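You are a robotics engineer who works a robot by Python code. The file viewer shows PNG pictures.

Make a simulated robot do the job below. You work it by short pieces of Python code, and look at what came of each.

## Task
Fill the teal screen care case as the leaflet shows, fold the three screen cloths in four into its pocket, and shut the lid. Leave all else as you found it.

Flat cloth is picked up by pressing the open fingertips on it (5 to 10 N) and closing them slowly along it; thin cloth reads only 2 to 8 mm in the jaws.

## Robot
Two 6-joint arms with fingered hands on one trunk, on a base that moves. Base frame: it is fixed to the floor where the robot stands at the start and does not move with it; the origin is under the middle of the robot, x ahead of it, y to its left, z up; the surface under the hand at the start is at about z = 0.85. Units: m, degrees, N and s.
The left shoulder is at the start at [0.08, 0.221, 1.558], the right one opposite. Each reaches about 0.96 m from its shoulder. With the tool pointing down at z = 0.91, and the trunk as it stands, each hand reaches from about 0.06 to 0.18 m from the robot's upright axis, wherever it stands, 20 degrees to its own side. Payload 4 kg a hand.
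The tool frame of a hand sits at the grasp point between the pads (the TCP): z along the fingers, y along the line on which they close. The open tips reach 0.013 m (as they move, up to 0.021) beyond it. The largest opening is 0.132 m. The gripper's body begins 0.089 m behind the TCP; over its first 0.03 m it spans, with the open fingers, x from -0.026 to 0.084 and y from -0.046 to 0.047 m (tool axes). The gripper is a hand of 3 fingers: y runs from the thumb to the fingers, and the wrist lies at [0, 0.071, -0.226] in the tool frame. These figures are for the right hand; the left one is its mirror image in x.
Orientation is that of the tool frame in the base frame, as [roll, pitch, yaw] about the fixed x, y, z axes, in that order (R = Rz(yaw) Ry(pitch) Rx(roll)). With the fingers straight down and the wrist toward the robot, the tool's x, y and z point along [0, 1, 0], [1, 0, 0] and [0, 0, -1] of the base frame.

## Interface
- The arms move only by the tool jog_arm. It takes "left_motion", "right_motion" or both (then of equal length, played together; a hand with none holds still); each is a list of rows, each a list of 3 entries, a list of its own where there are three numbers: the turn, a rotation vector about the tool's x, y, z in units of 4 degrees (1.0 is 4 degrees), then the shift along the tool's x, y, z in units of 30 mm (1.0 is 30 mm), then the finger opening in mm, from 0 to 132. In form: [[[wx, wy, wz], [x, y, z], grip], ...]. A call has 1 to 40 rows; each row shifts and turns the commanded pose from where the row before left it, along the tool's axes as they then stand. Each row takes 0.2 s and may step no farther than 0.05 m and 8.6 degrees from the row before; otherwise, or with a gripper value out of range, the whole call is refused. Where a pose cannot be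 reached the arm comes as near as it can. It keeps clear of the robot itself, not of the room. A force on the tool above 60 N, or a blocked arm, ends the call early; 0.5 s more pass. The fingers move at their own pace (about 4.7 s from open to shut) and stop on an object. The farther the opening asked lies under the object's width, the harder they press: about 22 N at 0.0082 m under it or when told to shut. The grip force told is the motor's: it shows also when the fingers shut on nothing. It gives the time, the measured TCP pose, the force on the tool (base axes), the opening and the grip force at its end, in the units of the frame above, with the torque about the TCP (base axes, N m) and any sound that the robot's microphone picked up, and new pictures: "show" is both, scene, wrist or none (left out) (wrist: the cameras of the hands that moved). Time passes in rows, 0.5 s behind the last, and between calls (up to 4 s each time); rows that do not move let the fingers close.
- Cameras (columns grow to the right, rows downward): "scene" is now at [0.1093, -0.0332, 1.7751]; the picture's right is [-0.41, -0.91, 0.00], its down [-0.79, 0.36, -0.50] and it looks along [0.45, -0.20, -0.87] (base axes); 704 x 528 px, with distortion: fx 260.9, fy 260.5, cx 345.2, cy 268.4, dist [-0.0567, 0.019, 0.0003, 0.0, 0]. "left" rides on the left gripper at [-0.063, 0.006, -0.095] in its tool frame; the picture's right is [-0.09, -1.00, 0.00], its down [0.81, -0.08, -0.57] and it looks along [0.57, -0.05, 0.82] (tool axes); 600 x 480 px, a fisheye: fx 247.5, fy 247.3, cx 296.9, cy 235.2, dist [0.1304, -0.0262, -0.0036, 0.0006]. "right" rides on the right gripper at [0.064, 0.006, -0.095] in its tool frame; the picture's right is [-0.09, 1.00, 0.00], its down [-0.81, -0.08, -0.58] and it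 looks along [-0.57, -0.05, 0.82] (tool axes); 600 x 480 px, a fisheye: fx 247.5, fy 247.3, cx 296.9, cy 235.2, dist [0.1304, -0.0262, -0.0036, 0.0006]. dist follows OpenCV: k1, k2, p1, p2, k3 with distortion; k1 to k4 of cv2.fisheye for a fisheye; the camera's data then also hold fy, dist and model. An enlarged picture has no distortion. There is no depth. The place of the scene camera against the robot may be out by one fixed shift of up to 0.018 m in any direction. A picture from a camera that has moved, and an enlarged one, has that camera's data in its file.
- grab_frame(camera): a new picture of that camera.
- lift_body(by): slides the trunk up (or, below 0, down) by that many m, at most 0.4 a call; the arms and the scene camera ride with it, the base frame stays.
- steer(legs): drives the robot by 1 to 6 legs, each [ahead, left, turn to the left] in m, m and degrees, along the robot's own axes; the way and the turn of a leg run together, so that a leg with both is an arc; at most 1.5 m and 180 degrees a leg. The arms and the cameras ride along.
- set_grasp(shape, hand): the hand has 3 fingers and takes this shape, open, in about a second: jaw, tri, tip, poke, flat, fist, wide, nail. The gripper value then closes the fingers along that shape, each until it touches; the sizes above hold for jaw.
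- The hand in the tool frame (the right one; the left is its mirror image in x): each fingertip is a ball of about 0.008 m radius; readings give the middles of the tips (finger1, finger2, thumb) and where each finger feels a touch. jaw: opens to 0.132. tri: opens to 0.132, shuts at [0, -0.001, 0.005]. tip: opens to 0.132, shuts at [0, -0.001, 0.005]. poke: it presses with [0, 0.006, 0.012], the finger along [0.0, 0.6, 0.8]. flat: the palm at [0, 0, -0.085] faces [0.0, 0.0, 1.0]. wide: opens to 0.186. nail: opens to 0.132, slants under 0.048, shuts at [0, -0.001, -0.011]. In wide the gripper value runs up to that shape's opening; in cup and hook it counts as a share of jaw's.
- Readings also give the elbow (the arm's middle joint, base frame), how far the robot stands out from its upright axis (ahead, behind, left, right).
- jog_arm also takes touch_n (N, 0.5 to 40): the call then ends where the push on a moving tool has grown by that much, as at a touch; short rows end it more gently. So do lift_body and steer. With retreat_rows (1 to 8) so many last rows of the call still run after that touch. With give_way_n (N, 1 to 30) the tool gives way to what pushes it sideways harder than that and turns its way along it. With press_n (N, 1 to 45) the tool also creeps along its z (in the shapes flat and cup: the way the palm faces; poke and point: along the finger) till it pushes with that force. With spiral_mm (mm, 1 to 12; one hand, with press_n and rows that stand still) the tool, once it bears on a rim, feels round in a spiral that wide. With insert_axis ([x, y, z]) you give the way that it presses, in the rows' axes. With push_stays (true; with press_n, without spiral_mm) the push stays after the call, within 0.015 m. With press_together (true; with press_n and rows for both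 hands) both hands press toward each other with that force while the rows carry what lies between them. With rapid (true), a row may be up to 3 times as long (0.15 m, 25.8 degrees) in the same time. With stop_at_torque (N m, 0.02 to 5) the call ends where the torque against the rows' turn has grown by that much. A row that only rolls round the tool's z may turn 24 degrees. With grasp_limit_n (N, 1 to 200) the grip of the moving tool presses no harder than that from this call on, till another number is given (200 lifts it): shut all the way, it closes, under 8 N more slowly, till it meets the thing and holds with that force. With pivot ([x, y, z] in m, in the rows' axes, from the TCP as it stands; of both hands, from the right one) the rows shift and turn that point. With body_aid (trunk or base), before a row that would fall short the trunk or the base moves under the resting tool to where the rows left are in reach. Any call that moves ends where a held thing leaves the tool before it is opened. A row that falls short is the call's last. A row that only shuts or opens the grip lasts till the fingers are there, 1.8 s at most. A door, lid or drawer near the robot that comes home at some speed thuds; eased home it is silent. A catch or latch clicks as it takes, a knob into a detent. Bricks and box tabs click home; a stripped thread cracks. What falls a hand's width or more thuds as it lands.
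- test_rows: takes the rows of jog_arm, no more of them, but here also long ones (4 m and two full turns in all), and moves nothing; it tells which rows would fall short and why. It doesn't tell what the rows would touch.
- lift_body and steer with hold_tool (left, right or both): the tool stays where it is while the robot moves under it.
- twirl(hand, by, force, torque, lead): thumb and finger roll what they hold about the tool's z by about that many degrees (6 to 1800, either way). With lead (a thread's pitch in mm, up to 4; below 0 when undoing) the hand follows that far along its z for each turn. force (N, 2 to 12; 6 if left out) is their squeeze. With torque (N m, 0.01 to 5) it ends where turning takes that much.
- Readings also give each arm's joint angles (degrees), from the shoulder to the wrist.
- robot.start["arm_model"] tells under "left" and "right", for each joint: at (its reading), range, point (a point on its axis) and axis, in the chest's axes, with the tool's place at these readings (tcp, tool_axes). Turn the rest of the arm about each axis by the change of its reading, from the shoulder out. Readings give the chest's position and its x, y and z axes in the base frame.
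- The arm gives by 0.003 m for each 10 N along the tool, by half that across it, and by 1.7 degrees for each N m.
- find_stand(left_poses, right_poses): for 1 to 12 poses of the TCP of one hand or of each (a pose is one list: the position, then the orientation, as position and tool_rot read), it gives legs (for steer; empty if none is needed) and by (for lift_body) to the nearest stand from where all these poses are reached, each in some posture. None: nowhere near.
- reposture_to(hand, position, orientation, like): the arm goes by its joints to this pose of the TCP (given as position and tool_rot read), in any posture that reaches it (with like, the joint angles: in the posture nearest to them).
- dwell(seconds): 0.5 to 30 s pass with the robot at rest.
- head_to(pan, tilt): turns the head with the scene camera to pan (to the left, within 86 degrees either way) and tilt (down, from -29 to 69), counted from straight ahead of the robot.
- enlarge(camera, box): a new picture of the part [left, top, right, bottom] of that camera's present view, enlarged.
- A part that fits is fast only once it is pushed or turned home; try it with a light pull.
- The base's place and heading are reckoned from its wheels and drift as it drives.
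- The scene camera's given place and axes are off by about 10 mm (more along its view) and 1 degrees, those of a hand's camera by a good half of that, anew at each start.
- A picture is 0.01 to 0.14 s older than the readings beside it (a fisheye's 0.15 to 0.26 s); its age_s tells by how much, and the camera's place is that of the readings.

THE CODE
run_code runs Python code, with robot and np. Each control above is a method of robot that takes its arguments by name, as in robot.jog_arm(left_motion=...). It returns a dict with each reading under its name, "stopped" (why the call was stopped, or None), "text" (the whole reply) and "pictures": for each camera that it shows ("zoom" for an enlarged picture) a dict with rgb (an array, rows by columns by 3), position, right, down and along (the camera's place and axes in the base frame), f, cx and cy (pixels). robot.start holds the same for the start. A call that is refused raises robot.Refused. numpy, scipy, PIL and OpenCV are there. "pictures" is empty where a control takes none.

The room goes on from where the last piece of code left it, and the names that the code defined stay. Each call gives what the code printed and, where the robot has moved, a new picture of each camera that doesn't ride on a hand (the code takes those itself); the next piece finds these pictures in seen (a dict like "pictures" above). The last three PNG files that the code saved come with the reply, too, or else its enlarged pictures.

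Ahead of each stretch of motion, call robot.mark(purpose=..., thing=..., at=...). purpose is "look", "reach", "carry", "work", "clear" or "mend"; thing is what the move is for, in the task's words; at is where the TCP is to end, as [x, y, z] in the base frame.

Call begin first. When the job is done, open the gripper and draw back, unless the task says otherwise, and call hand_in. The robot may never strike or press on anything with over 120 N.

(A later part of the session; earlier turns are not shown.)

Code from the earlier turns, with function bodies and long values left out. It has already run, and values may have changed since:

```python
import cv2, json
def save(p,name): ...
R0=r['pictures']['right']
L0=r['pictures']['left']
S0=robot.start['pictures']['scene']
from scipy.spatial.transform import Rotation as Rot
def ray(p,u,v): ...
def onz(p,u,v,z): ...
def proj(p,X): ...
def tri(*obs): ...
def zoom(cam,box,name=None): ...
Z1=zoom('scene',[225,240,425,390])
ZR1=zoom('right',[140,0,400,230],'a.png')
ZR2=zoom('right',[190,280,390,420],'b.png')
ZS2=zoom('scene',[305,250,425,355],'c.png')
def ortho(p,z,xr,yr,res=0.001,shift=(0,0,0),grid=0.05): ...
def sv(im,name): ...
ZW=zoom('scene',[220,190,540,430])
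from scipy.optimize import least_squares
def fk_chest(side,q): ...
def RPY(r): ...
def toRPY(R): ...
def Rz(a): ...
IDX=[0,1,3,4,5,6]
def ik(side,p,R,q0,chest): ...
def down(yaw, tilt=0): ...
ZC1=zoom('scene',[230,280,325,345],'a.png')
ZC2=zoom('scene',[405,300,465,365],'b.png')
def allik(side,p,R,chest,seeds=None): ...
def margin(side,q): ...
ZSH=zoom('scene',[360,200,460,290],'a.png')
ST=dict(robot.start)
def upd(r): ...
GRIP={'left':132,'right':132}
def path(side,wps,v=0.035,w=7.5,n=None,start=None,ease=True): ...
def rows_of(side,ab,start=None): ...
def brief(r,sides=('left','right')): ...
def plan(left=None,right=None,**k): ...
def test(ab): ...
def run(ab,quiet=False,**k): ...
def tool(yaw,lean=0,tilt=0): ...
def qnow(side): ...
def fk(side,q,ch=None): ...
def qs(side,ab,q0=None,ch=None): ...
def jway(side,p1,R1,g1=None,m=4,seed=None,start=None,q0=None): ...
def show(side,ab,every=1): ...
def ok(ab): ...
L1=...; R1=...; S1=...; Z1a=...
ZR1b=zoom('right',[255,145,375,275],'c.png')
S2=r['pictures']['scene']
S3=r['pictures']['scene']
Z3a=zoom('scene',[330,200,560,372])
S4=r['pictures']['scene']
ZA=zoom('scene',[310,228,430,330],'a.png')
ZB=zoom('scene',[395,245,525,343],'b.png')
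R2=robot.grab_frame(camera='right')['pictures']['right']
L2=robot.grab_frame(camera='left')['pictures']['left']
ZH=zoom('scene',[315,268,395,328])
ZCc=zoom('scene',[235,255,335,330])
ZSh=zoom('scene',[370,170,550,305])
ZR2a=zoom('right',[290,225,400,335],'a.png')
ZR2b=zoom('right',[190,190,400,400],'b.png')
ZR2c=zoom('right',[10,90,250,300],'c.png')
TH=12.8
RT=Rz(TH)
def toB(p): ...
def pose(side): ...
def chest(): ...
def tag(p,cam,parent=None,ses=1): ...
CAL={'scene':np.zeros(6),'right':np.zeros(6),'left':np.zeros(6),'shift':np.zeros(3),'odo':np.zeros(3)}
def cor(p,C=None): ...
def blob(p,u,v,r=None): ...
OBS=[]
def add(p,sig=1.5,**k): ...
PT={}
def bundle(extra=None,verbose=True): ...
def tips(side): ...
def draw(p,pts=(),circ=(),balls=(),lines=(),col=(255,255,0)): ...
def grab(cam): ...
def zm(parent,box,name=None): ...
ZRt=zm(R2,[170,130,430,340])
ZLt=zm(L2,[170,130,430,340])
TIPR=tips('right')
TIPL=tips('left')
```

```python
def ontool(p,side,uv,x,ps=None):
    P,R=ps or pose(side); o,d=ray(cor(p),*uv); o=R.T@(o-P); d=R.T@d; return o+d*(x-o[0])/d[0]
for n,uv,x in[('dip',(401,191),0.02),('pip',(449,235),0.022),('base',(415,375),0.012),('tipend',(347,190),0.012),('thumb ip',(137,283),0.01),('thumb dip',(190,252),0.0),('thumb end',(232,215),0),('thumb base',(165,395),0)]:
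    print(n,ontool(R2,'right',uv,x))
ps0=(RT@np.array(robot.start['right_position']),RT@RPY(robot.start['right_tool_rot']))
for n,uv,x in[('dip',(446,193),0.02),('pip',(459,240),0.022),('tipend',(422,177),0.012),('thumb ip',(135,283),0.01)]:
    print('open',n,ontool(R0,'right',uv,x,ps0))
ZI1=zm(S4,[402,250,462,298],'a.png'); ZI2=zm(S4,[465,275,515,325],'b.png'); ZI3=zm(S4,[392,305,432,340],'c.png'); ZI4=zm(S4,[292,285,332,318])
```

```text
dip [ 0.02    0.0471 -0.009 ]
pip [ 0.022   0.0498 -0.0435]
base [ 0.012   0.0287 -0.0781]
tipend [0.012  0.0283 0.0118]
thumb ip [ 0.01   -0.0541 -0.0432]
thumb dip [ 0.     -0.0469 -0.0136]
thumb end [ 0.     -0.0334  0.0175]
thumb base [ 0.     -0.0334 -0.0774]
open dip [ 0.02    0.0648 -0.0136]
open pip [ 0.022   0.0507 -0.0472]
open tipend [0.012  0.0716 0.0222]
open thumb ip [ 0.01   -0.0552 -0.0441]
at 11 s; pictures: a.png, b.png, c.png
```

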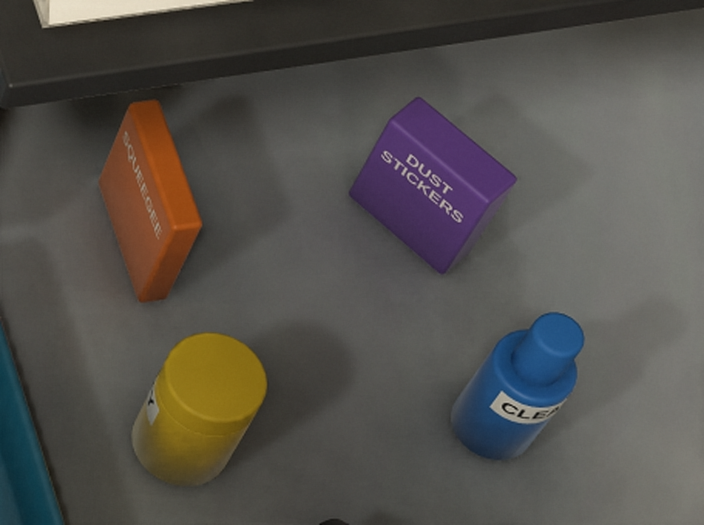

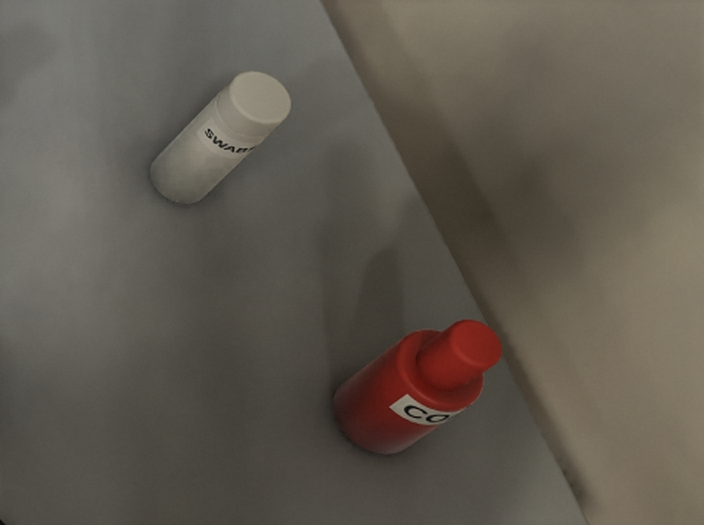

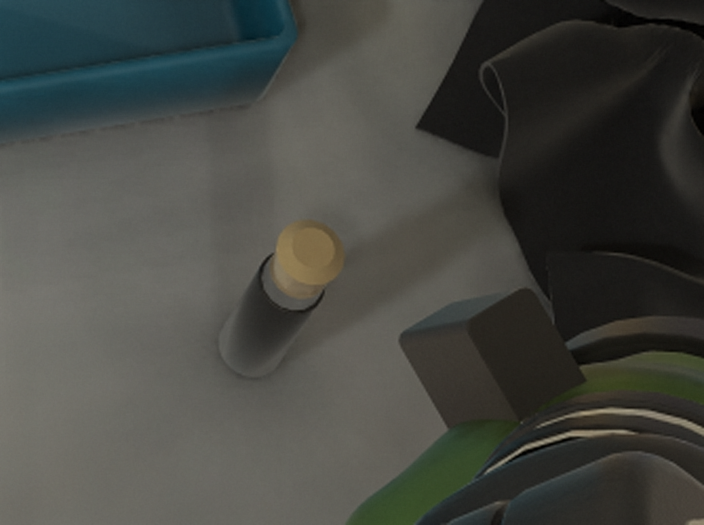

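```python
ZT=0.847
def top_h(p,uvtop,xy):
    o,d=ray(cor(p),*uvtop); t=np.dot(np.array(xy)-o[:2],d[:2])/np.dot(d[:2],d[:2]); return o+d*t
def G(p,u,v,z): return onz(cor(p),u,v,z)
for n,p,b,t in[('yellow',ZI1,(182,437),(217,378)),('blue',ZI1,(494,419),(557,337)),('white',ZI2,(181,177),(260,97)),('red',ZI2,(383,410),(475,345)),('pen',ZI3,(251,346),(313,247))]:
    B_=G(p,*b,ZT); print(n,B_,top_h(p,t,B_[:2]))
print('orange',[G(ZI1,*uv,ZT) for uv in[(99,183),(138,302),(166,298)]],[G(ZI1,*uv,ZT+0.046) for uv in[(130,103),(158,100),(203,224),(174,228)]])
print('purple',[G(ZI1,*uv,ZT) for uv in[(349,193),(443,274)]],[G(ZI1,*uv,ZT+0.04) for uv in[(391,119),(419,96),(518,178),(490,202)]])
HOLE={}
for n,c,rx in[('blue',(150.5,192),35.5),('red',(250,177),35),('yellow',(356.5,165),41.5),('pen',(165.5,290.5),20),('white',(267.5,274.5),26.5),('green',(375.5,258),26.5)]:
    HOLE[n]=G(ZH,*c,0.877); print(n,HOLE[n],2*np.linalg.norm(G(ZH,c[0]+rx,c[1],0.877)-HOLE[n]))
save(ZI4,'a.png')
```

```text
yellow [ 0.4359 -0.3571  0.847 ] [ 0.435  -0.3581  0.8953]
blue [ 0.4247 -0.472   0.847 ] [ 0.4241 -0.4725  0.9119]
white [ 0.39   -0.5824  0.847 ] [ 0.3899 -0.5825  0.914 ]
red [ 0.2894 -0.6166  0.847 ] [ 0.2889 -0.6168  0.9108]
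pen [ 0.2926 -0.2707  0.847 ] [ 0.2925 -0.2709  0.9203]
orange [array([ 0.5457, -0.3576,  0.847 ]), array([ 0.4928, -0.3574,  0.847 ]), array([ 0.4928, -0.3683,  0.847 ])] [array([ 0.5521, -0.3617,  0.893 ]), array([ 0.5518, -0.3724,  0.893 ]), array([ 0.4974, -0.3729,  0.893 ]), array([ 0.4975, -0.362 ,  0.893 ])]
purple [array([ 0.526, -0.451,  0.847]), array([ 0.4861, -0.4744,  0.847 ])] [array([ 0.5332, -0.4581,  0.887 ]), array([ 0.5413, -0.4718,  0.887 ]), array([ 0.501 , -0.4956,  0.887 ]), array([ 0.4928, -0.4819,  0.887 ])]
blue [ 0.4754 -0.0251  0.877 ] 0.031291780179030115
red [ 0.4757 -0.0695  0.877 ] 0.030947282059994568
yellow [ 0.474 -0.117  0.877] 0.03677902152363826
pen [ 0.4278 -0.0254  0.877 ] 0.017203166336543667
white [ 0.4282 -0.0698  0.877 ] 0.022868302250332918
green [ 0.4284 -0.1172  0.877 ] 0.022945305955997482
at 11 s; pictures: a.png
```

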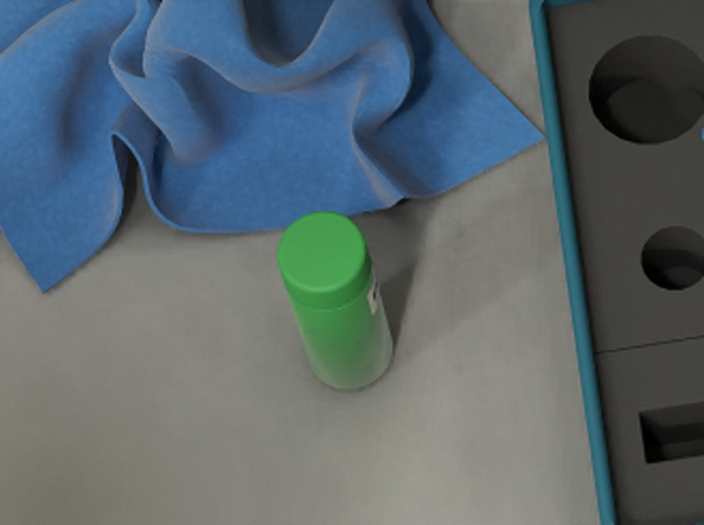

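```python
print(G(ZI4,351,345,ZT),top_h(ZI4,(323,254),G(ZI4,351,345,ZT)[:2]))
ZArm=zm(S4,[370,310,530,480])
p_,R_,pts=fk('right',qnow('right')); print(p_,pose('right')[0],pts)
sv(draw(ZArm,pts=pts[2:],balls=[(pts[5],0.05),(pts[6],0.045),(pts[4],0.04),(pts[3],0.055)]+[(c,0.008) for c in tips('right')]),'a.png')
ZArmL=zm(S4,[80,280,260,490])
p_,R_,pts=fk('left',qnow('left')); print(p_,pose('left')[0],pts)
sv(draw(ZArmL,pts=pts[2:],balls=[(pts[5],0.05),(pts[6],0.045),(pts[4],0.04),(pts[3],0.055)]+[(c,0.008) for c in tips('left')]),'b.png')
ZLh=zm(S4,[120,285,220,360]); sv(draw(ZLh,pts=tips('left'),balls=[(c,0.008) for c in tips('left')]),'c.png')
```

```text
[0.4303 0.0595 0.847 ] [0.4303 0.0596 0.9047]
[ 0.1963 -0.2282  1.0208] [ 0.198  -0.2278  1.0199] [[-0.0026 -0.1993  1.6611]
 [-0.0025 -0.1993  1.5575]
 [-0.0775 -0.21    1.4743]
 [-0.2245 -0.2311  1.2546]
 [-0.114  -0.2152  1.2235]
 [ 0.1157 -0.1823  1.2383]
 [ 0.1446 -0.2196  1.1866]]
[0.3423 0.4326 1.0216] [0.3448 0.4333 1.0207] [[-0.0046  0.2423  1.6612]
 [-0.0046  0.2424  1.5576]
 [-0.0032  0.2435  1.4451]
 [ 0.0296  0.2701  1.1832]
 [ 0.1194  0.343   1.179 ]
 [ 0.2921  0.4831  1.247 ]
 [ 0.324   0.4512  1.1936]]
at 11 s; pictures: a.png, b.png, c.png
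```

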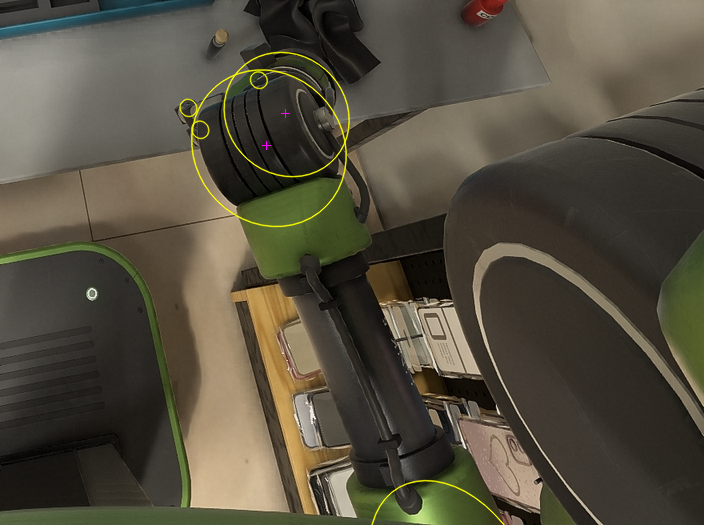

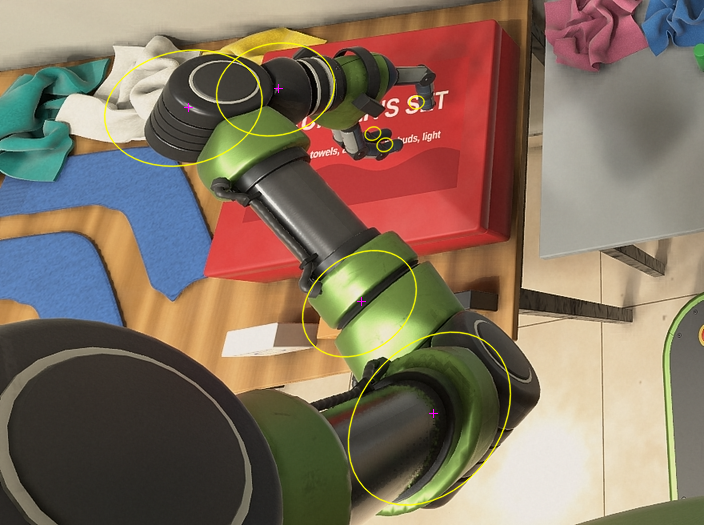

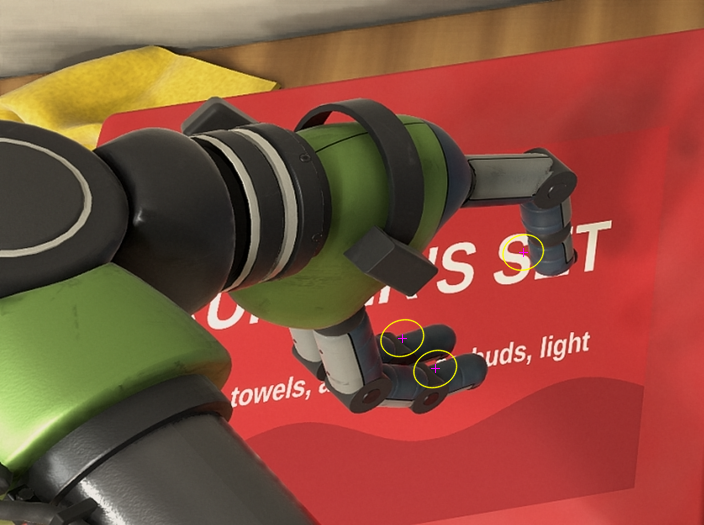

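```python
OBST={'shelf':([0.405,-0.68,1.12],[0.63,-0.222,1.5]),'lid':([0.535,-0.295,0.88],[0.62,0.005,1.05]),'wall':([0.62,-2,0],[1,2,3]),'rack':([-1,-1,0],[0.06,-0.39,2]),'rwall':([-1,-1,0],[1,-0.71,2]),'table':([0.187,-0.67,0.8],[0.615,0.31,0.847]),'case':([0.352,-0.293,0.84],[0.51,0.0,0.885]),'redbox':([0.27,0.345,0.8],[0.60,0.75,0.92])}
def spheres(side,q,p,R):
    _,_,pts=fk(side,q); sx=1 if side=='right' else -1
    S=[('wrist',pts[5],0.053),('w2',pts[6],0.042),('body',p+R@[0,0.005,-0.125],0.048),('body2',p+R@[0,0.03,-0.15],0.048),('cam',p+R@[sx*0.066,0.006,-0.10],0.022),('elbow',pts[3],0.065),('fore0',pts[4],0.048),('fore1',pts[4]*.25+pts[5]*.75,0.048),('fore2',pts[4]*.6+pts[5]*.4,0.036),('upper',(pts[2]+pts[3])/2,0.06)]
    return S
def clear(ab,verbose=True):
    res={}; SP={}
    for side,a in ab.items():
        Q,E=qs(side,a); SP[side]=[]
        for i,((p,R,g),q) in enumerate(zip(a,Q)):
            S=spheres(side,q,p,R); SP[side].append(S)
            for n,c,r in S:
                for o,(lo,hi) in OBST.items():
                    d=np.linalg.norm(np.maximum(np.maximum(np.array(lo)-c,c-np.array(hi)),0))-r
                    if d<res.get((side,o),(9,))[0]: res[(side,o)]=(round(float(d),3),n,i+1)
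        if verbose: print(side,'end q',np.round(Q[-1][IDX]),'min margin %.0f'%min(margin(side,q) for q in Q),'ikerr %.4f'%E.max())
    if len(ab)==2:
        res['arms']=min((round(float(np.linalg.norm(c-c2)-r-r2),3),n,n2,i+1) for i in range(len(SP['left'])) for n,c,r in SP['left'][i] for n2,c2,r2 in SP['right'][i])
    if verbose: print({k:v for k,v in res.items() if v[0]<0.05})
    return min(v[0] for v in res.values())
def go(purpose,thing,left=None,right=None,v=0.035,w=7.5,n=None,minc=0.004,dry=False,ease=True,**k):
    ab=plan(left=left,right=right,v=v,w=w,n=n,ease=ease); c=clear(ab)
    if not ok(ab) or c<minc or dry: print('NOT RUN',c,len(next(iter(ab.values())))); return None
    robot.mark(purpose=purpose,thing=thing,at=toB(ab['right' if 'right' in ab else 'left'][-1][0]))
    r=run(ab,quiet=True,**k)
    print('t',r['time_s'],'stopped:',r['stopped'],'chest z',r['chest position'][2],[l for l in r['text'].split('\n') if not l.startswith(('left_','right_','time_s','trunk travel','robot x','stands out','chest ','head pan','left joints','right joints')) or 'touch' in l])
    for s,a in ab.items():
        print(' ',s,pose(s)[0],'err',((pose(s)[0]-a[-1][0])*1000).round(1),np.degrees(Rot.from_matrix(pose(s)[1]@a[-1][1].T).as_rotvec()).round(1),'F',(RT@r[s+'_force']).round(1),'w',r[s+'_grip_width'],'gf',r[s+'_finger_force'])
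    return r
Ry=tool(120,-20); Py=np.array([0.435,-0.357,0.893])
r=go('reach','yellow jar',right=[([0.33,-0.30,0.99],Ry,None),(Py-0.04*Ry[:,2],Ry,None)])
if r:
    R3=grab('right'); save(R3,'a.png'); ZR3=zm(R3,[200,80,400,280],'b.png')
```

```text
right end q [  24.   -4.   94.  -13.  -48. -131.] min margin 12 ikerr 0.0000
{('right', 'shelf'): (0.011, 'w2', 10)}
t 13.3 stopped: None chest z 1.5574 []
  right [ 0.4226 -0.364   0.9313] err [-0.5 -0.2  0.7] [ 0.2 -0.3  0.2] F [-0.3 -0.4  1.5] w 0.0607 gf 0.1
at 13 s; pictures: scene, a.png, b.png
```

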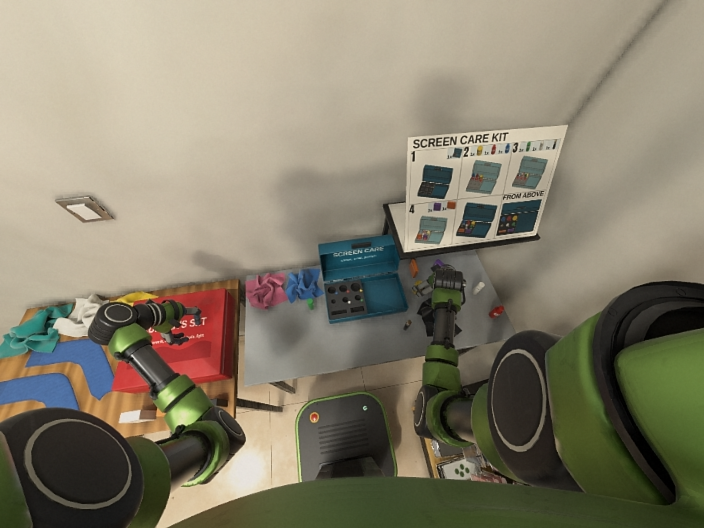

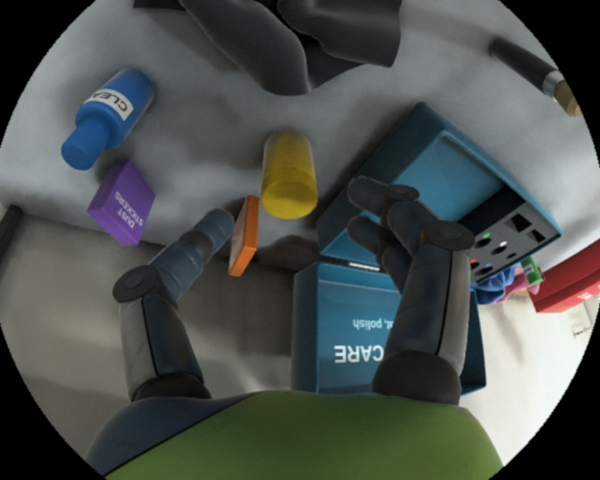

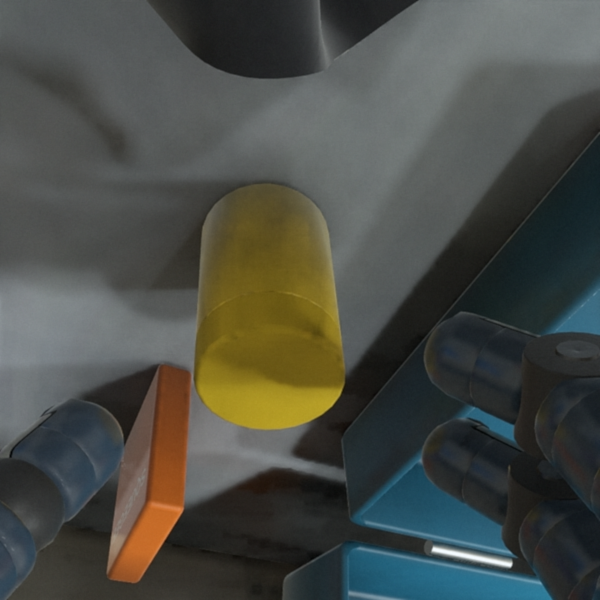

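```python
ZR3b=zm(R3,[50,60,200,260],'a.png'); ZR3c=zm(R3,[200,180,400,340],'b.png'); ZR3d=zm(R3,[450,190,580,320],'c.png')
```

```text
at 13 s; pictures: a.png, b.png, c.png
```

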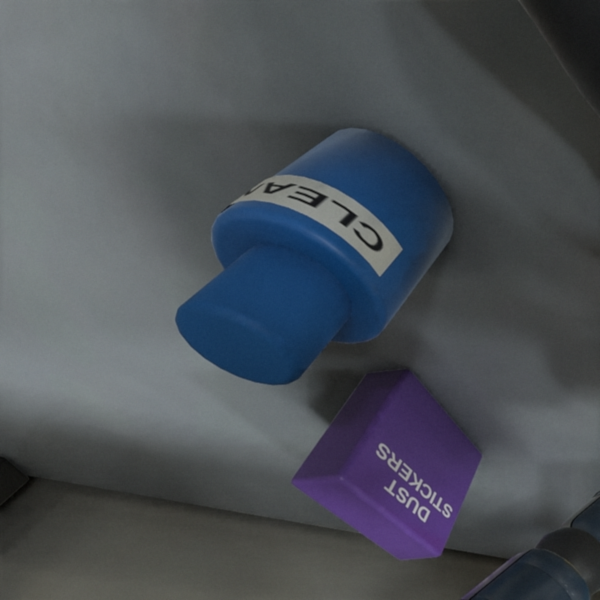

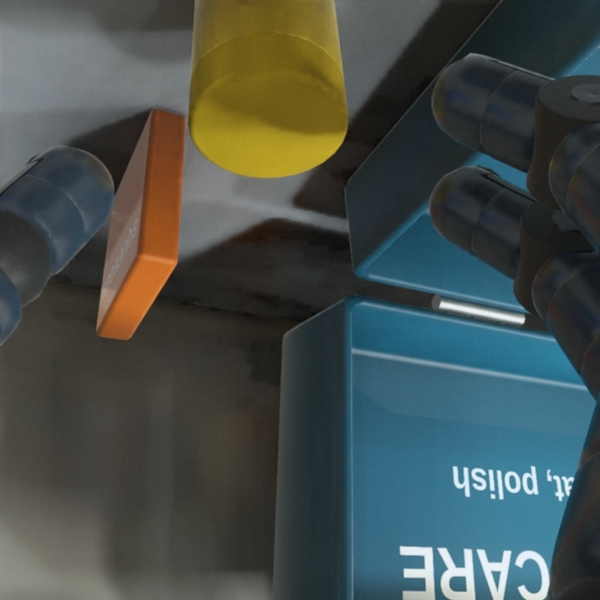

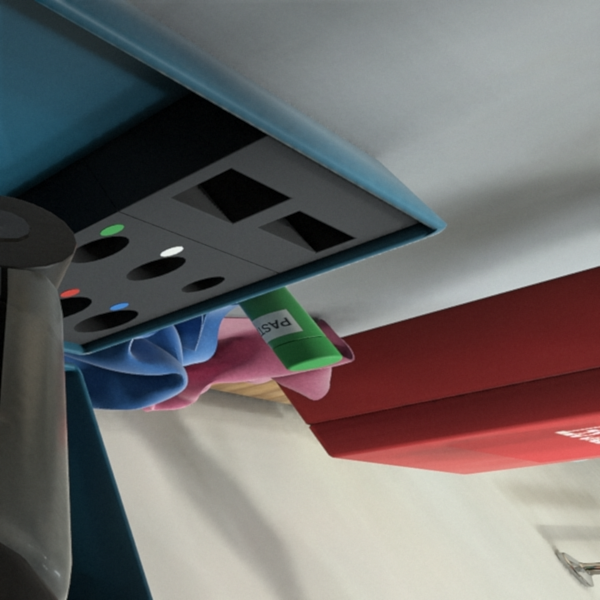

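```python
OBS[:]=[o for o in OBS if not (o[1] in('tyel','tblue','twhite','tpen','shfl') and o[0] in ()) ] if False else OBS
add(ZR3d,d_g=(112,230),d_w=(172,251),d_r=(70,294),d_b=(119,307),pfr=(231,168),pbr=(173,197),pbl=(234,223),pfl=(291,198),ofr=(298,210),obr=(259,227),obl=(316,252),ofl=(355,237),tgreen=(316,363))
add(ZI4,3,tgreen=(323,254))
add(ZR3c,2,h2b=(436,302),h2a=(524,319),Ecare=(403,594),hpol=(453,466),tyel=(269,125),o_bnl=(183,112),o_bnr=(153,109),o_tnl=(177,261),o_tnr=(140,253),o_tfl=(130,340),o_tfr=(96,336))
add(ZI1,3,tyel=(217,378),tblue=(557,337),o_bnl=(138,302),o_bnr=(166,298),o_tnl=(174,228),o_tnr=(203,224),o_tfl=(130,103),o_tfr=(158,100),p_bnl=(443,274),p_bfl=(349,193),p_tnl=(490,202),p_tnr=(518,178),p_tfl=(391,119))
add(ZR3b,3,tblue=(236,345),p_bnl=(411,369),p_bfl=(483,453),p_tnl=(340,474),p_tnr=(291,482),p_tfl=(441,557))
add(ZI2,3,twhite=(260,97)); add(ZI3,3,tpen=(313,247))
def extra(C,X):
    z=[X[n][2] for n in('d_b','d_r','d_y','d_w','d_g','pbl','pfr','obl','ofl')]
    zt=[X[n][2] for n in('o_bnl','o_bnr','p_bnl','p_bfl','tfl','k1','k3')]
    e=proj(cor(ZLh,C),(TIPL[2]+(TIPL[0]+TIPL[1])/2)/2+np.array([0,0,-0.003]))[0]-np.array([504,306])
    return np.r_[(np.array(z)-np.mean(z))/0.0005,(np.array(zt)-np.mean(zt))/0.0015,e/8]
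bundle(extra)
```

```text
scene [ 22.6  -0.2 -12.1  18.2 -17.4  -5.1] +- [4.  4.7 6.4 3.8 3.6 2.9]
right [ 0.3 -2.2 -4.4 -2.4 10.2  4.3] +- [0.9 2.  3.1 1.2 2.1 1.8]
left [-2.2 -5.3  0.4  6.1 -2.6  1.1] +- [3.7 4.3 5.  8.8 8.1 9. ]
shift [4.1 0.5 3.3] +- [1.4 1.7 6.9]
odo [ 1.6 -0.8  3.9] +- [0.4 0.6 1.4]
Ecare [ 0.5862 -0.2388  0.9687] [1.7 0.9 3.5]
d_b [ 0.4663 -0.0362  0.8715] [1.1 0.4 3.6]
d_g [ 0.4211 -0.1275  0.8718] [1.2 0.3 3.6]
d_r [ 0.4665 -0.0816  0.8715] [1.1 0.4 3.6]
d_w [ 0.4209 -0.0792  0.8717] [1.1 0.3 3.6]
d_y [ 0.4626 -0.1322  0.8715] [1.2 0.4 3.6]
fbr [ 0.5096 -0.1391  0.8714] [1.5 0.6 3.7]
h1a [ 0.5168 -0.0315  0.8785] [1.4 0.7 3.7]
h1b [ 0.5162 -0.0725  0.88  ] [1.4 0.6 3.7]
h2a [ 0.5174 -0.2125  0.8794] [1.5 0.7 3.6]
h2b [ 0.5169 -0.2539  0.8793] [1.6 0.7 3.6]
hpol [ 0.5747 -0.2127  0.9208] [1.7 1.  3.5]
k1 [ 0.3456 -0.3299  0.8377] [1.7 0.9 3.8]
k2 [ 0.3782 -0.483   0.8339] [ 5.8  8.4 17.7]
k3 [ 0.2527 -0.4796  0.8374] [2.1 1.7 3.9]
lfl [ 0.4277 -0.2425  1.1587] [ 7.   4.6 12.7]
o_bnl [ 0.501  -0.3608  0.8362] [2.  0.7 3.7]
o_bnr [ 0.5013 -0.3709  0.8377] [2.1 0.6 3.6]
o_tfl [ 0.5545 -0.3596  0.8956] [2.2 0.7 3.5]
o_tfr [ 0.5546 -0.3709  0.8958] [2.2 0.7 3.5]
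o_tnl [ 0.4996 -0.3603  0.895 ] [2.1 0.6 3.6]
o_tnr [ 0.4995 -0.3711  0.8949] [2.1 0.6 3.6]
obl [ 0.3937 -0.0057  0.8713] [1.1 0.4 3.6]
obr [ 0.3939 -0.0642  0.8715] [1.2 0.4 3.6]
ofl [ 0.3799 -0.0061  0.8712] [1.1 0.4 3.6]
ofr [ 0.3805 -0.0641  0.8714] [1.2 0.4 3.7]
p_bfl [ 0.5347 -0.4552  0.837 ] [2.5 1.2 3.8]
p_bnl [ 0.4941 -0.4785  0.8375] [2.4 1.2 3.8]
p_tfl [ 0.533  -0.4543  0.8941] [2.8 1.2 3.9]
p_tnl [ 0.4935 -0.4791  0.8921] [2.9 1.4 4. ]
p_tnr [ 0.5009 -0.4922  0.8938] [2.9 1.5 3.9]
pbl [ 0.3968 -0.0793  0.8716] [1.2 0.4 3.6]
pbr [ 0.3969 -0.1296  0.8719] [1.2 0.4 3.6]
pfl [ 0.3777 -0.0799  0.8714] [1.2 0.4 3.6]
pfr [ 0.3779 -0.1297  0.8715] [1.2 0.3 3.6]
shbl [ 0.6343 -0.2283  1.15  ] [13.3  5.1 15.7]
shfl [ 0.4286 -0.2372  1.1239] [ 8.1  5.1 15.4]
tblue [ 0.4274 -0.4738  0.9119] [2.4 1.3 3.8]
tfl [0.1856 0.3161 0.8372] [2.5 3.6 3.8]
tgreen [0.4343 0.0657 0.903 ] [1.2 0.9 3.7]
tpen [ 0.2946 -0.2706  0.9146] [1.6 0.5 3.8]
twhite [ 0.3956 -0.5886  0.9063] [2.6 2.3 4.3]
tyel [ 0.4393 -0.3582  0.8929] [1.7 0.4 3.5]
rms 0.7642360983805633 [('right', 'fbr', array([-4.2, -1.2])), ('scene', 'd_b', array([-0.,  2.])), ('scene', 'd_r', array([0.2, 1.9])), ('scene', 'd_y', array([0.2, 1.9])), ('scene', 'd_w', array([0.1, 2. ])), ('scene', 'd_g', array([0.3, 2. ])), ('scene', 'shfl', array([3.1, 7. ]))]
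at 13 s; pictures: none, as the robot has not moved
```

```python
ZT=0.837; ZF=0.8715
OBST['table']=([0.187,-0.67,0.8],[0.62,0.315,ZT]); OBST['case']=([0.355,-0.293,0.83],[0.515,0.005,0.879]); OBST['shelf']=([0.412,-0.68,1.115],[0.64,-0.224,1.5]); OBST['wall']=([0.63,-2,0],[1,2,3]); OBST['lid']=([0.54,-0.295,0.88],[0.63,0.008,1.045])
def tcp_for(axis_xy,ztip,R,r):
    d=r+0.008; off=(d-np.sqrt(max(d*d-(0.0117*abs(R[:2,0]@R[:2,0])**0.5)**2,0)))/2
    return np.r_[axis_xy[:2],ztip]-0.005*R[:,2]-off*R[:,1]
def grip(side,g,limit=8,rows=1,**k):
    r=upd(robot.jog_arm(**{side+'_motion':[[[0,0,0],[0,0,0],g]]*rows},grasp_limit_n=limit,**k)); GRIP[side]=g
    print('grip',r['stopped'],'w',r[side+'_grip_width'],'gf',r[side+'_finger_force'],'F',(RT@r[side+'_force']).round(1),'tips',r[side+'_fingertips'],[l for l in r['text'].split('\n') if 'touch' in l or 'sound' in l]); return r
Py=tcp_for(PT['tyel'],0.881,Ry,0.017); print(Py)
r=go('reach','yellow jar',right=[(Py,Ry,48)],v=0.015)
R4=grab('right'); ZR4=zm(R4,[200,100,400,300]); sv(draw(ZR4,circ=[(PT['tyel'],0.017),(np.r_[PT['tyel'][:2],ZT],0.017)]),'a.png')
```

```text
[ 0.4384 -0.3602  0.8857]
right end q [  22.   -1.   83.  -17.  -40. -126.] min margin 42 ikerr 0.0000
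{('right', 'shelf'): (0.018, 'w2', 1)}
t 14.6 stopped: None chest z 1.5574 []
  right [ 0.4385 -0.3602  0.8855] err [ 0.1 -0.  -0.2] [-0.3  0.4  0.1] F [-0.3 -0.6  1.5] w 0.0465 gf 0.0
at 15 s; pictures: scene, a.png
```

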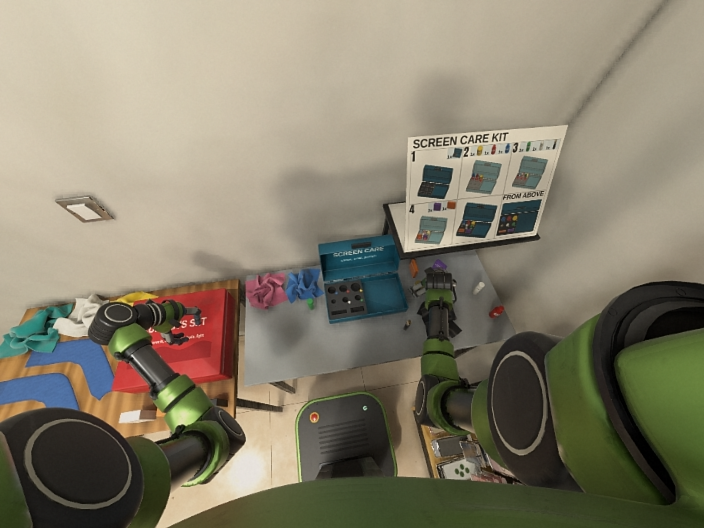

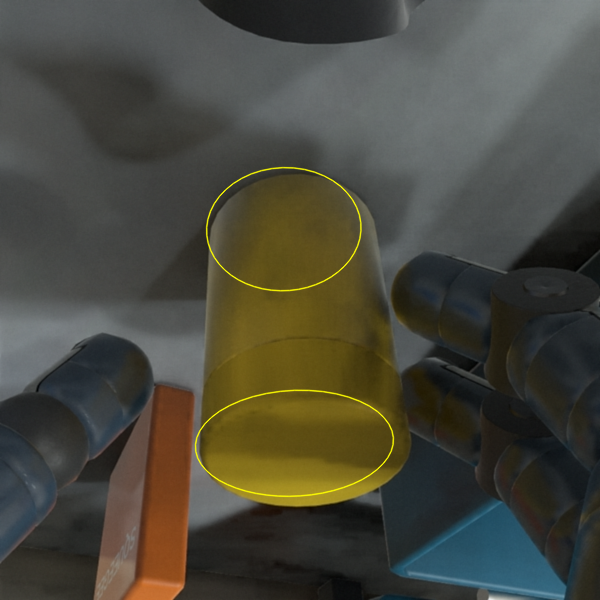

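```python
add(ZR4,3,tyel=(305,447),o_bnl=(193,391),o_bnr=(157,384),o_tnl=(184,583),o_tnr=(138,572))
robot.mark(purpose='reach',thing='yellow jar',at=toB(Py+0.002*Ry[:,1]))
r=upd(robot.jog_arm(right_motion=[[[0,0,0],[0,0.002/0.03,0],42],[[0,0,0],[0,0,0],20],[[0,0,0],[0,0,0],20]],grasp_limit_n=9)); GRIP['right']=20
print(r['text'])
R5=grab('right'); ZR5=zm(R5,[200,100,400,300],'a.png')
```

```text
time_s: 15.7
left_position: [0.4316, 0.3461, 1.0212]
left_tool_rot: [-179.9, -0.1, -147.7]
left_force: [0.0, 0.5, -0.2]
left_mean force: [-0.13, 0.52, -0.19]
left_wrist_torque: [-0.08, 0.01, 0.0]
left_grip_width: 0.0396
left_finger_force: 0.1
left_shape: jaw
left_fingertips: [[-0.0119, 0.0279, 0.005], [0.0118, 0.0278, 0.0053], [-0.0003, -0.0292, 0.0043]]
left_joint angles: [38.9, 0.8, 0.0, 106.3, 40.6, -99.2, 105.6]
left_elbow: [0.089, 0.257, 1.183]
right_position: [0.3471, -0.4468, 0.885]
right_tool_rot: [-179.9, 19.5, -162.7]
right_force: [0.1, -0.4, 1.6]
right_mean force: [0.1, -0.26, 1.44]
right_wrist_torque: [0.09, 0.11, 0.09]
right_grip_width: 0.0317
right_finger_force: 9.1
right_shape: jaw
right_fingertips: [[0.0121, 0.0242, 0.0057], [-0.0113, 0.0216, 0.0043], [-0.0005, -0.0229, 0.0026]]
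right_touch: [[0.0096, 0.0183, 0.0051], [-0.0081, 0.0172, 0.0028], [0.0015, -0.0161, 0.0026]]
right_joint angles: [22.3, -1.3, 0.0, 83.6, -17.1, -40.8, -126.2]
right_elbow: [-0.022, -0.211, 1.182]
right joints allow a turn about the tool's z of: [320.0, -20.0]
trunk travel left (down, up): [-0.81, 0.03]
robot x, y, heading: [-0.0819, 0.0409, -12.7]
stands out: [0.55, 0.29, 0.53, 0.45]
chest position: [-0.0735, 0.0388, 1.5574]
chest axes: [[0.9761, -0.2172, -0.0017], [0.2172, 0.9761, -0.0001], [0.0017, -0.0003, 1.0]]
head pan, tilt: [-9.9, 60.1]
at 16 s; pictures: scene, a.png
```

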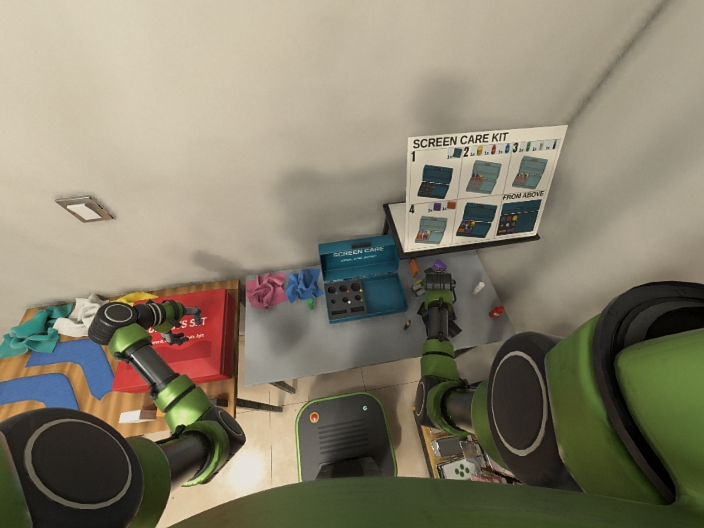

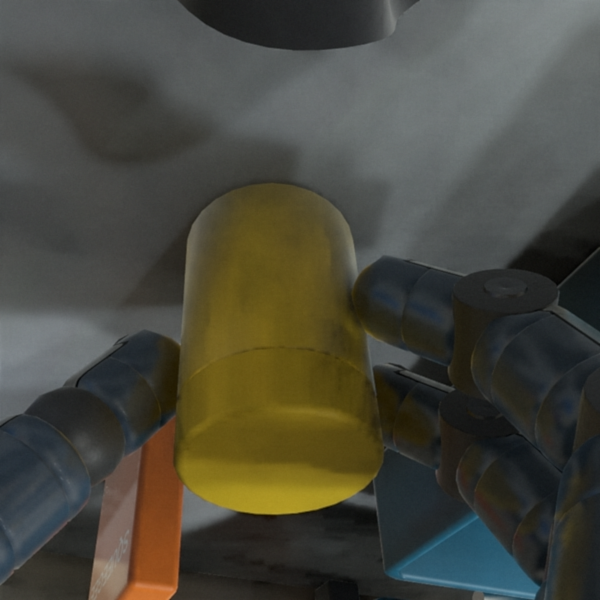

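```python
def holes():
    global HOLE
    for n,c in[('blue',(150.5,192)),('red',(250,177)),('yellow',(356.5,165)),('pen',(165.5,290.5)),('white',(267.5,274.5)),('green',(375.5,258))]:
        HOLE[n]=G(ZH,*c,ZF)
    d=np.mean([PT[k]-G(ZH,*uv,ZF) for p,k,uv,s in OBS if p is ZH and k.startswith('d_')],0); d[2]=0
    for n in HOLE: HOLE[n]=HOLE[n]+d
    print(HOLE,d)
def touch_circle(side):
    p,R=pose(side); T=np.array(ST[side+'_touch'],float)@R.T+p
    A=np.c_[2*T[:,:2],np.ones(3)]; s=np.linalg.solve(A,(T[:,:2]**2).sum(1)); return s[:2],np.sqrt(s[2]+s[:2]@s[:2])
print(touch_circle('right'))
bundle(extra,False); print(PT['tyel'],CAL['right'],PT['d_y'],PT['o_bnl']); holes()
p,R=pose('right'); c,rad=touch_circle('right')
BOT=R.T@(np.r_[(c+PT['tyel'][:2])/2,ZT]-p); AX=R.T@np.array([0,0,1.]); print(BOT,AX)
def tcp_bot(X,R): return np.array(X)-R@BOT
H=HOLE['yellow']
r=go('carry','yellow jar',right=[(p+[-0.008,0,0.03],Ry,None),(p+[-0.022,0.035,0.062],Ry,None),(tcp_bot([0.435,-0.19,0.905],Ry),Ry,None),(tcp_bot(H+[0,0,0.014],Ry),Ry,None)],v=0.03)
R6=grab('right'); ZR6=zm(R6,[170,70,430,300])
p,R=pose('right')
sv(draw(ZR6,circ=[(p+R@BOT,0.0177)]+[(HOLE[k],rr) for k,rr in(('yellow',0.019),('red',0.016),('green',0.0117),('white',0.0117))]),'a.png'); save(ZR6,'b.png')
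```

```text
(array([ 0.4362, -0.3575]), np.float64(0.017881722906983887))
rms 0.8008405007028082 [('right', 'fbr', array([-4.3, -1.2])), ('scene', 'd_b', array([0., 2.])), ('scene', 'd_r', array([0.2, 1.9])), ('scene', 'd_y', array([0.3, 1.9])), ('scene', 'd_w', array([0.1, 1.9])), ('scene', 'd_g', array([0.4, 2. ])), ('scene', 'shfl', array([3.1, 7. ]))]
[ 0.4391 -0.3579  0.8923] [-0.0001 -0.0025 -0.004  -0.0023  0.0117  0.0042] [ 0.4626 -0.132   0.871 ] [ 0.5006 -0.3601  0.8367]
{'blue': array([ 0.4817, -0.0202,  0.8715]), 'red': array([ 0.4819, -0.0655,  0.8715]), 'yellow': array([ 0.4802, -0.1139,  0.8715]), 'pen': array([ 0.433 , -0.0206,  0.8715]), 'white': array([ 0.4334, -0.0659,  0.8715]), 'green': array([ 0.4337, -0.1142,  0.8715])} [ 0.0004 -0.0003  0.    ]
[0.0153 0.001  0.0455] [-0.3338 -0.0016 -0.9426]
right end q [-15.   2.  88. -38. -66. -88.] min margin 43 ikerr 0.0000
{('right', 'shelf'): (0.0, 'body2', 7)}
NOT RUN 0.0 12
at 16 s; pictures: scene, a.png, b.png
```

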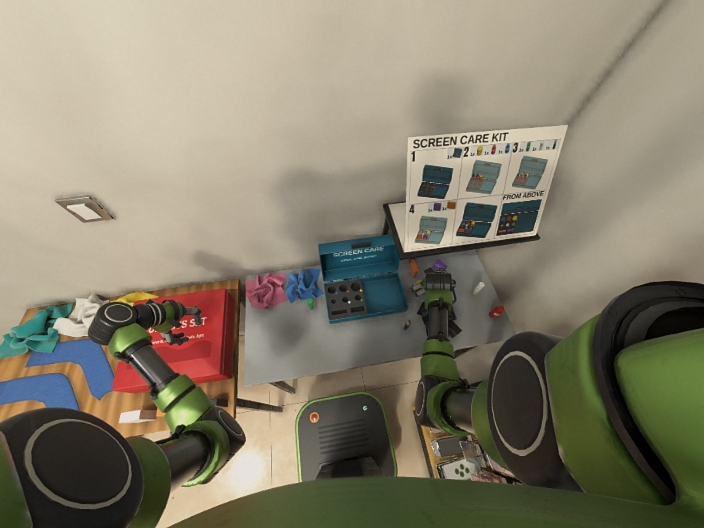

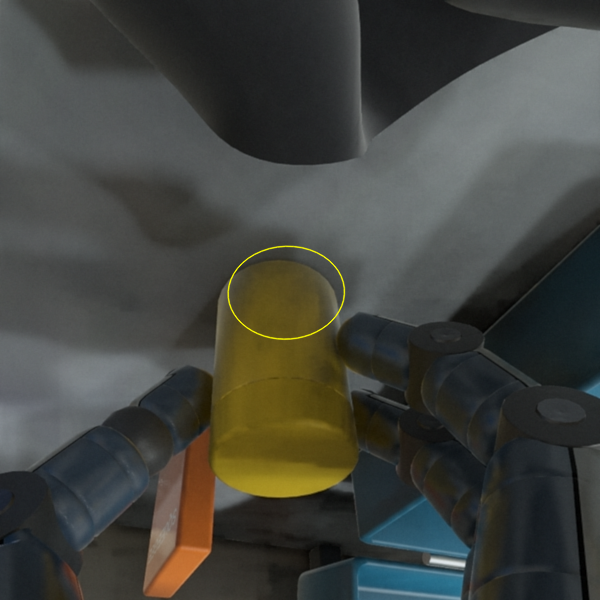

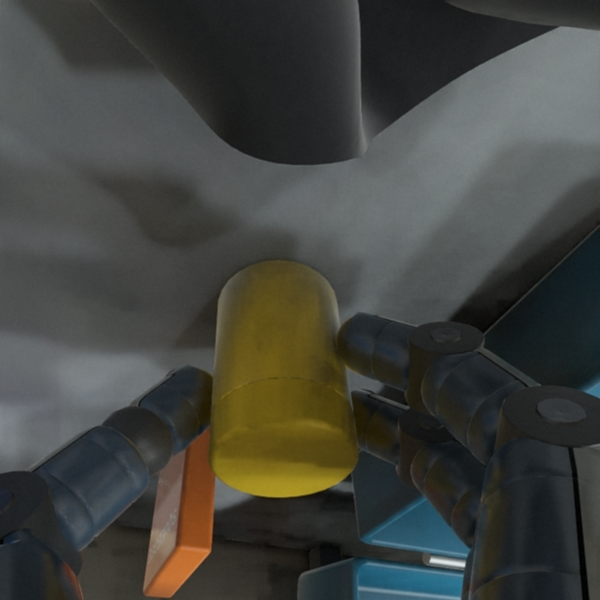

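```python
from scipy.ndimage import map_coordinates, gaussian_filter
def basis(a):
    a=a/np.linalg.norm(a); e1=np.cross(a,[0,1,0.01]); e1/=np.linalg.norm(e1); return e1,np.cross(a,e1),a
def cyl_sil(cam,B,a,r,h0,h1,parts='bst'):
    e1,e2,a=basis(np.array(a,float)); d=cam-B; dx,dy=d@e1,d@e2; ph=np.arctan2(dy,dx); al=np.arccos(r/np.hypot(dx,dy)); C=[]
    ring=lambda t,h: B+h*a+r*(np.outer(np.cos(t),e1)+np.outer(np.sin(t),e2))
    if 'b' in parts: C.append(ring(ph+np.linspace(-al,al,24)*0.9,h0))
    if 's' in parts:
        for sg in(-1,1): C.append(np.array([ring(np.array([ph+sg*al]),h)[0] for h in np.linspace(h0+0.003,h1-0.003,16)]))
    if 't' in parts: C.append(ring(ph+np.pi+np.linspace(-1,1,24)*(np.pi-al)*0.9,h1))
    return C
def edgefit(pics,model,x0,sig,iters=(12,7,4,3),blur=1.0):
    """model(x,cam_pos)->list of 3D curves"""
    x=np.array(x0,float); x0=x.copy(); Q=[cor(p) for p in pics]; IM=[gaussian_filter(p['rgb'].astype(float),(blur,blur,0)) for p in pics]
    for W in iters:
        T=[]
        for q,im in zip(Q,IM):
            t_=[]
            for c in model(x,q['position']):
                uv=proj(q,c); tg=np.gradient(uv,axis=0); n=np.c_[-tg[:,1],tg[:,0]]; n/=np.linalg.norm(n,axis=1)[:,None]
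                s=np.arange(-W-1,W+1.01,0.25); P=uv[:,None]+s[None,:,None]*n[:,None]
                V=np.stack([map_coordinates(im[...,k],[P[...,1],P[...,0]],order=1,mode='nearest') for k in range(3)],-1)
                g=np.linalg.norm(V[:,8:]-V[:,:-8],axis=2); ss=s[4:-4]; j=(g*np.exp(-0.5*(ss/(W*1.2))**2)).argmax(1); gm=g[np.arange(len(g)),j]
                t_.append((uv+ss[j][:,None]*n,n,np.clip(gm/12,0,1)))
            T.append(t_)
        def f(x):
            res=[(x-x0)/np.array(sig)]
            for q,t_ in zip(Q,T):
                for c,(tp,n,w) in zip(model(x,q['position']),t_): res.append(((proj(q,c)-tp)*n).sum(1)*w/1.5)
            return np.concatenate(res)
        s_=least_squares(f,x,loss='cauchy',f_scale=1.0,x_scale=np.array(sig)); x=s_.x
    return x
def drawm(p,model,x,**k): return draw(p,lines=[np.concatenate([np.linspace(c[i],c[i+1],3) for i in range(len(c)-1)]) for c in model(x,cor(p)['position'])],**k)
cylm=lambda x,cam: cyl_sil(cam,x[:3],[x[3],x[4],1],x[5],0,x[6])
xa=edgefit([ZR3,ZR4,ZI1],cylm,[0.439,-0.357,ZT,0,0,0.0177,0.055],[.01,.01,.005,1e-4,1e-4,.002,.005]); print(xa)
xb=edgefit([ZR5,ZR6],cylm,xa,[.005,.005,.0005,.1,.1,1e-5,1e-5]); print(xb)
sv(np.hstack([drawm(ZR3,cylm,xa),drawm(ZR4,cylm,xa)]),'a.png'); sv(drawm(ZR5,cylm,xb),'b.png')
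```

```text
[ 0.4388 -0.357   0.8401 -0.     -0.      0.0179  0.0539]
[ 0.4409 -0.3593  0.8407 -0.0259 -0.003   0.0179  0.0539]
at 16 s; pictures: a.png, b.png
```

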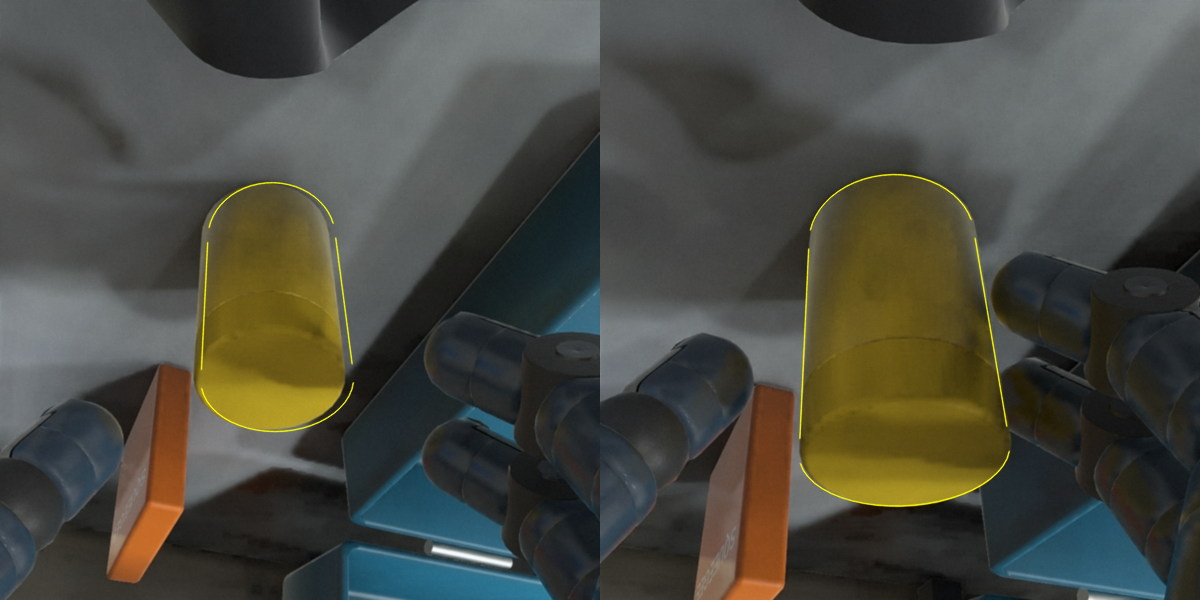

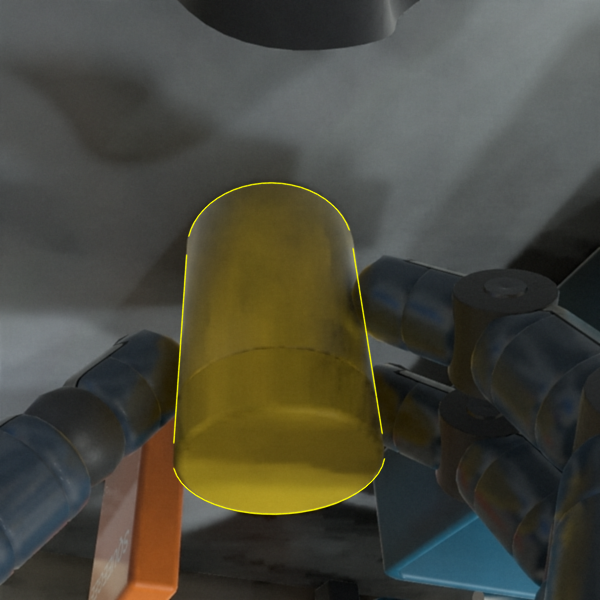

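```python
ZT=0.839
def sethold(x):
    global BOT,AX
    p,R=pose('right'); BOT=R.T@(x[:3]-p); a=np.array([x[3],x[4],1.]); AX=R.T@a/np.linalg.norm(a)
def upright(R):
    a=R@AX; ax=np.cross(a,[0,0,1.]); return Rot.from_rotvec(ax/np.linalg.norm(ax)*np.arcsin(np.linalg.norm(ax))).as_matrix()@R
sethold(xb); Rp_=upright(Ry); p,R=pose('right')
r=go('carry','yellow jar',right=[(p+[-0.012,0,0.03],Ry,None),(p+[-0.04,0.035,0.06],Ry,None),(tcp_bot([0.41,-0.19,0.903],Ry),Rp_,None),(tcp_bot(H+[0,0,0.012],Rp_),Rp_,None)],v=0.03)
def heldx(r_,h_):
    p,R=pose('right'); a=R@AX; return np.r_[p+R@BOT,a[0]/a[2],a[1]/a[2],r_,h_]
if r:
    R6=grab('right'); ZR6=zm(R6,[170,70,430,300])
    sv(drawm(ZR6,cylm,heldx(0.0179,0.054),circ=[(HOLE[k],rr) for k,rr in(('yellow',0.019),('red',0.016),('green',0.0117),('white',0.0117))]),'a.png'); save(ZR6,'b.png'); save(R6,'c.png')
```

```text
right end q [-16.   3.  86. -38. -67. -89.] min margin 42 ikerr 0.0000
{('right', 'shelf'): (0.018, 'body', 8)}
t 18.8 stopped: None chest z 1.5574 ['right_touch: [[0.0098, 0.018, 0.0059], [-0.0079, 0.0153, 0.0027], [0.0009, -0.0173, 0.0028]]']
  right [ 0.4788 -0.1132  0.9289] err [0.9 0.1 1. ] [ 0.1 -0.5 -0.3] F [-0.1 -0.8  1. ] w 0.0304 gf 8.1
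at 19 s; pictures: scene, a.png, b.png, c.png
```

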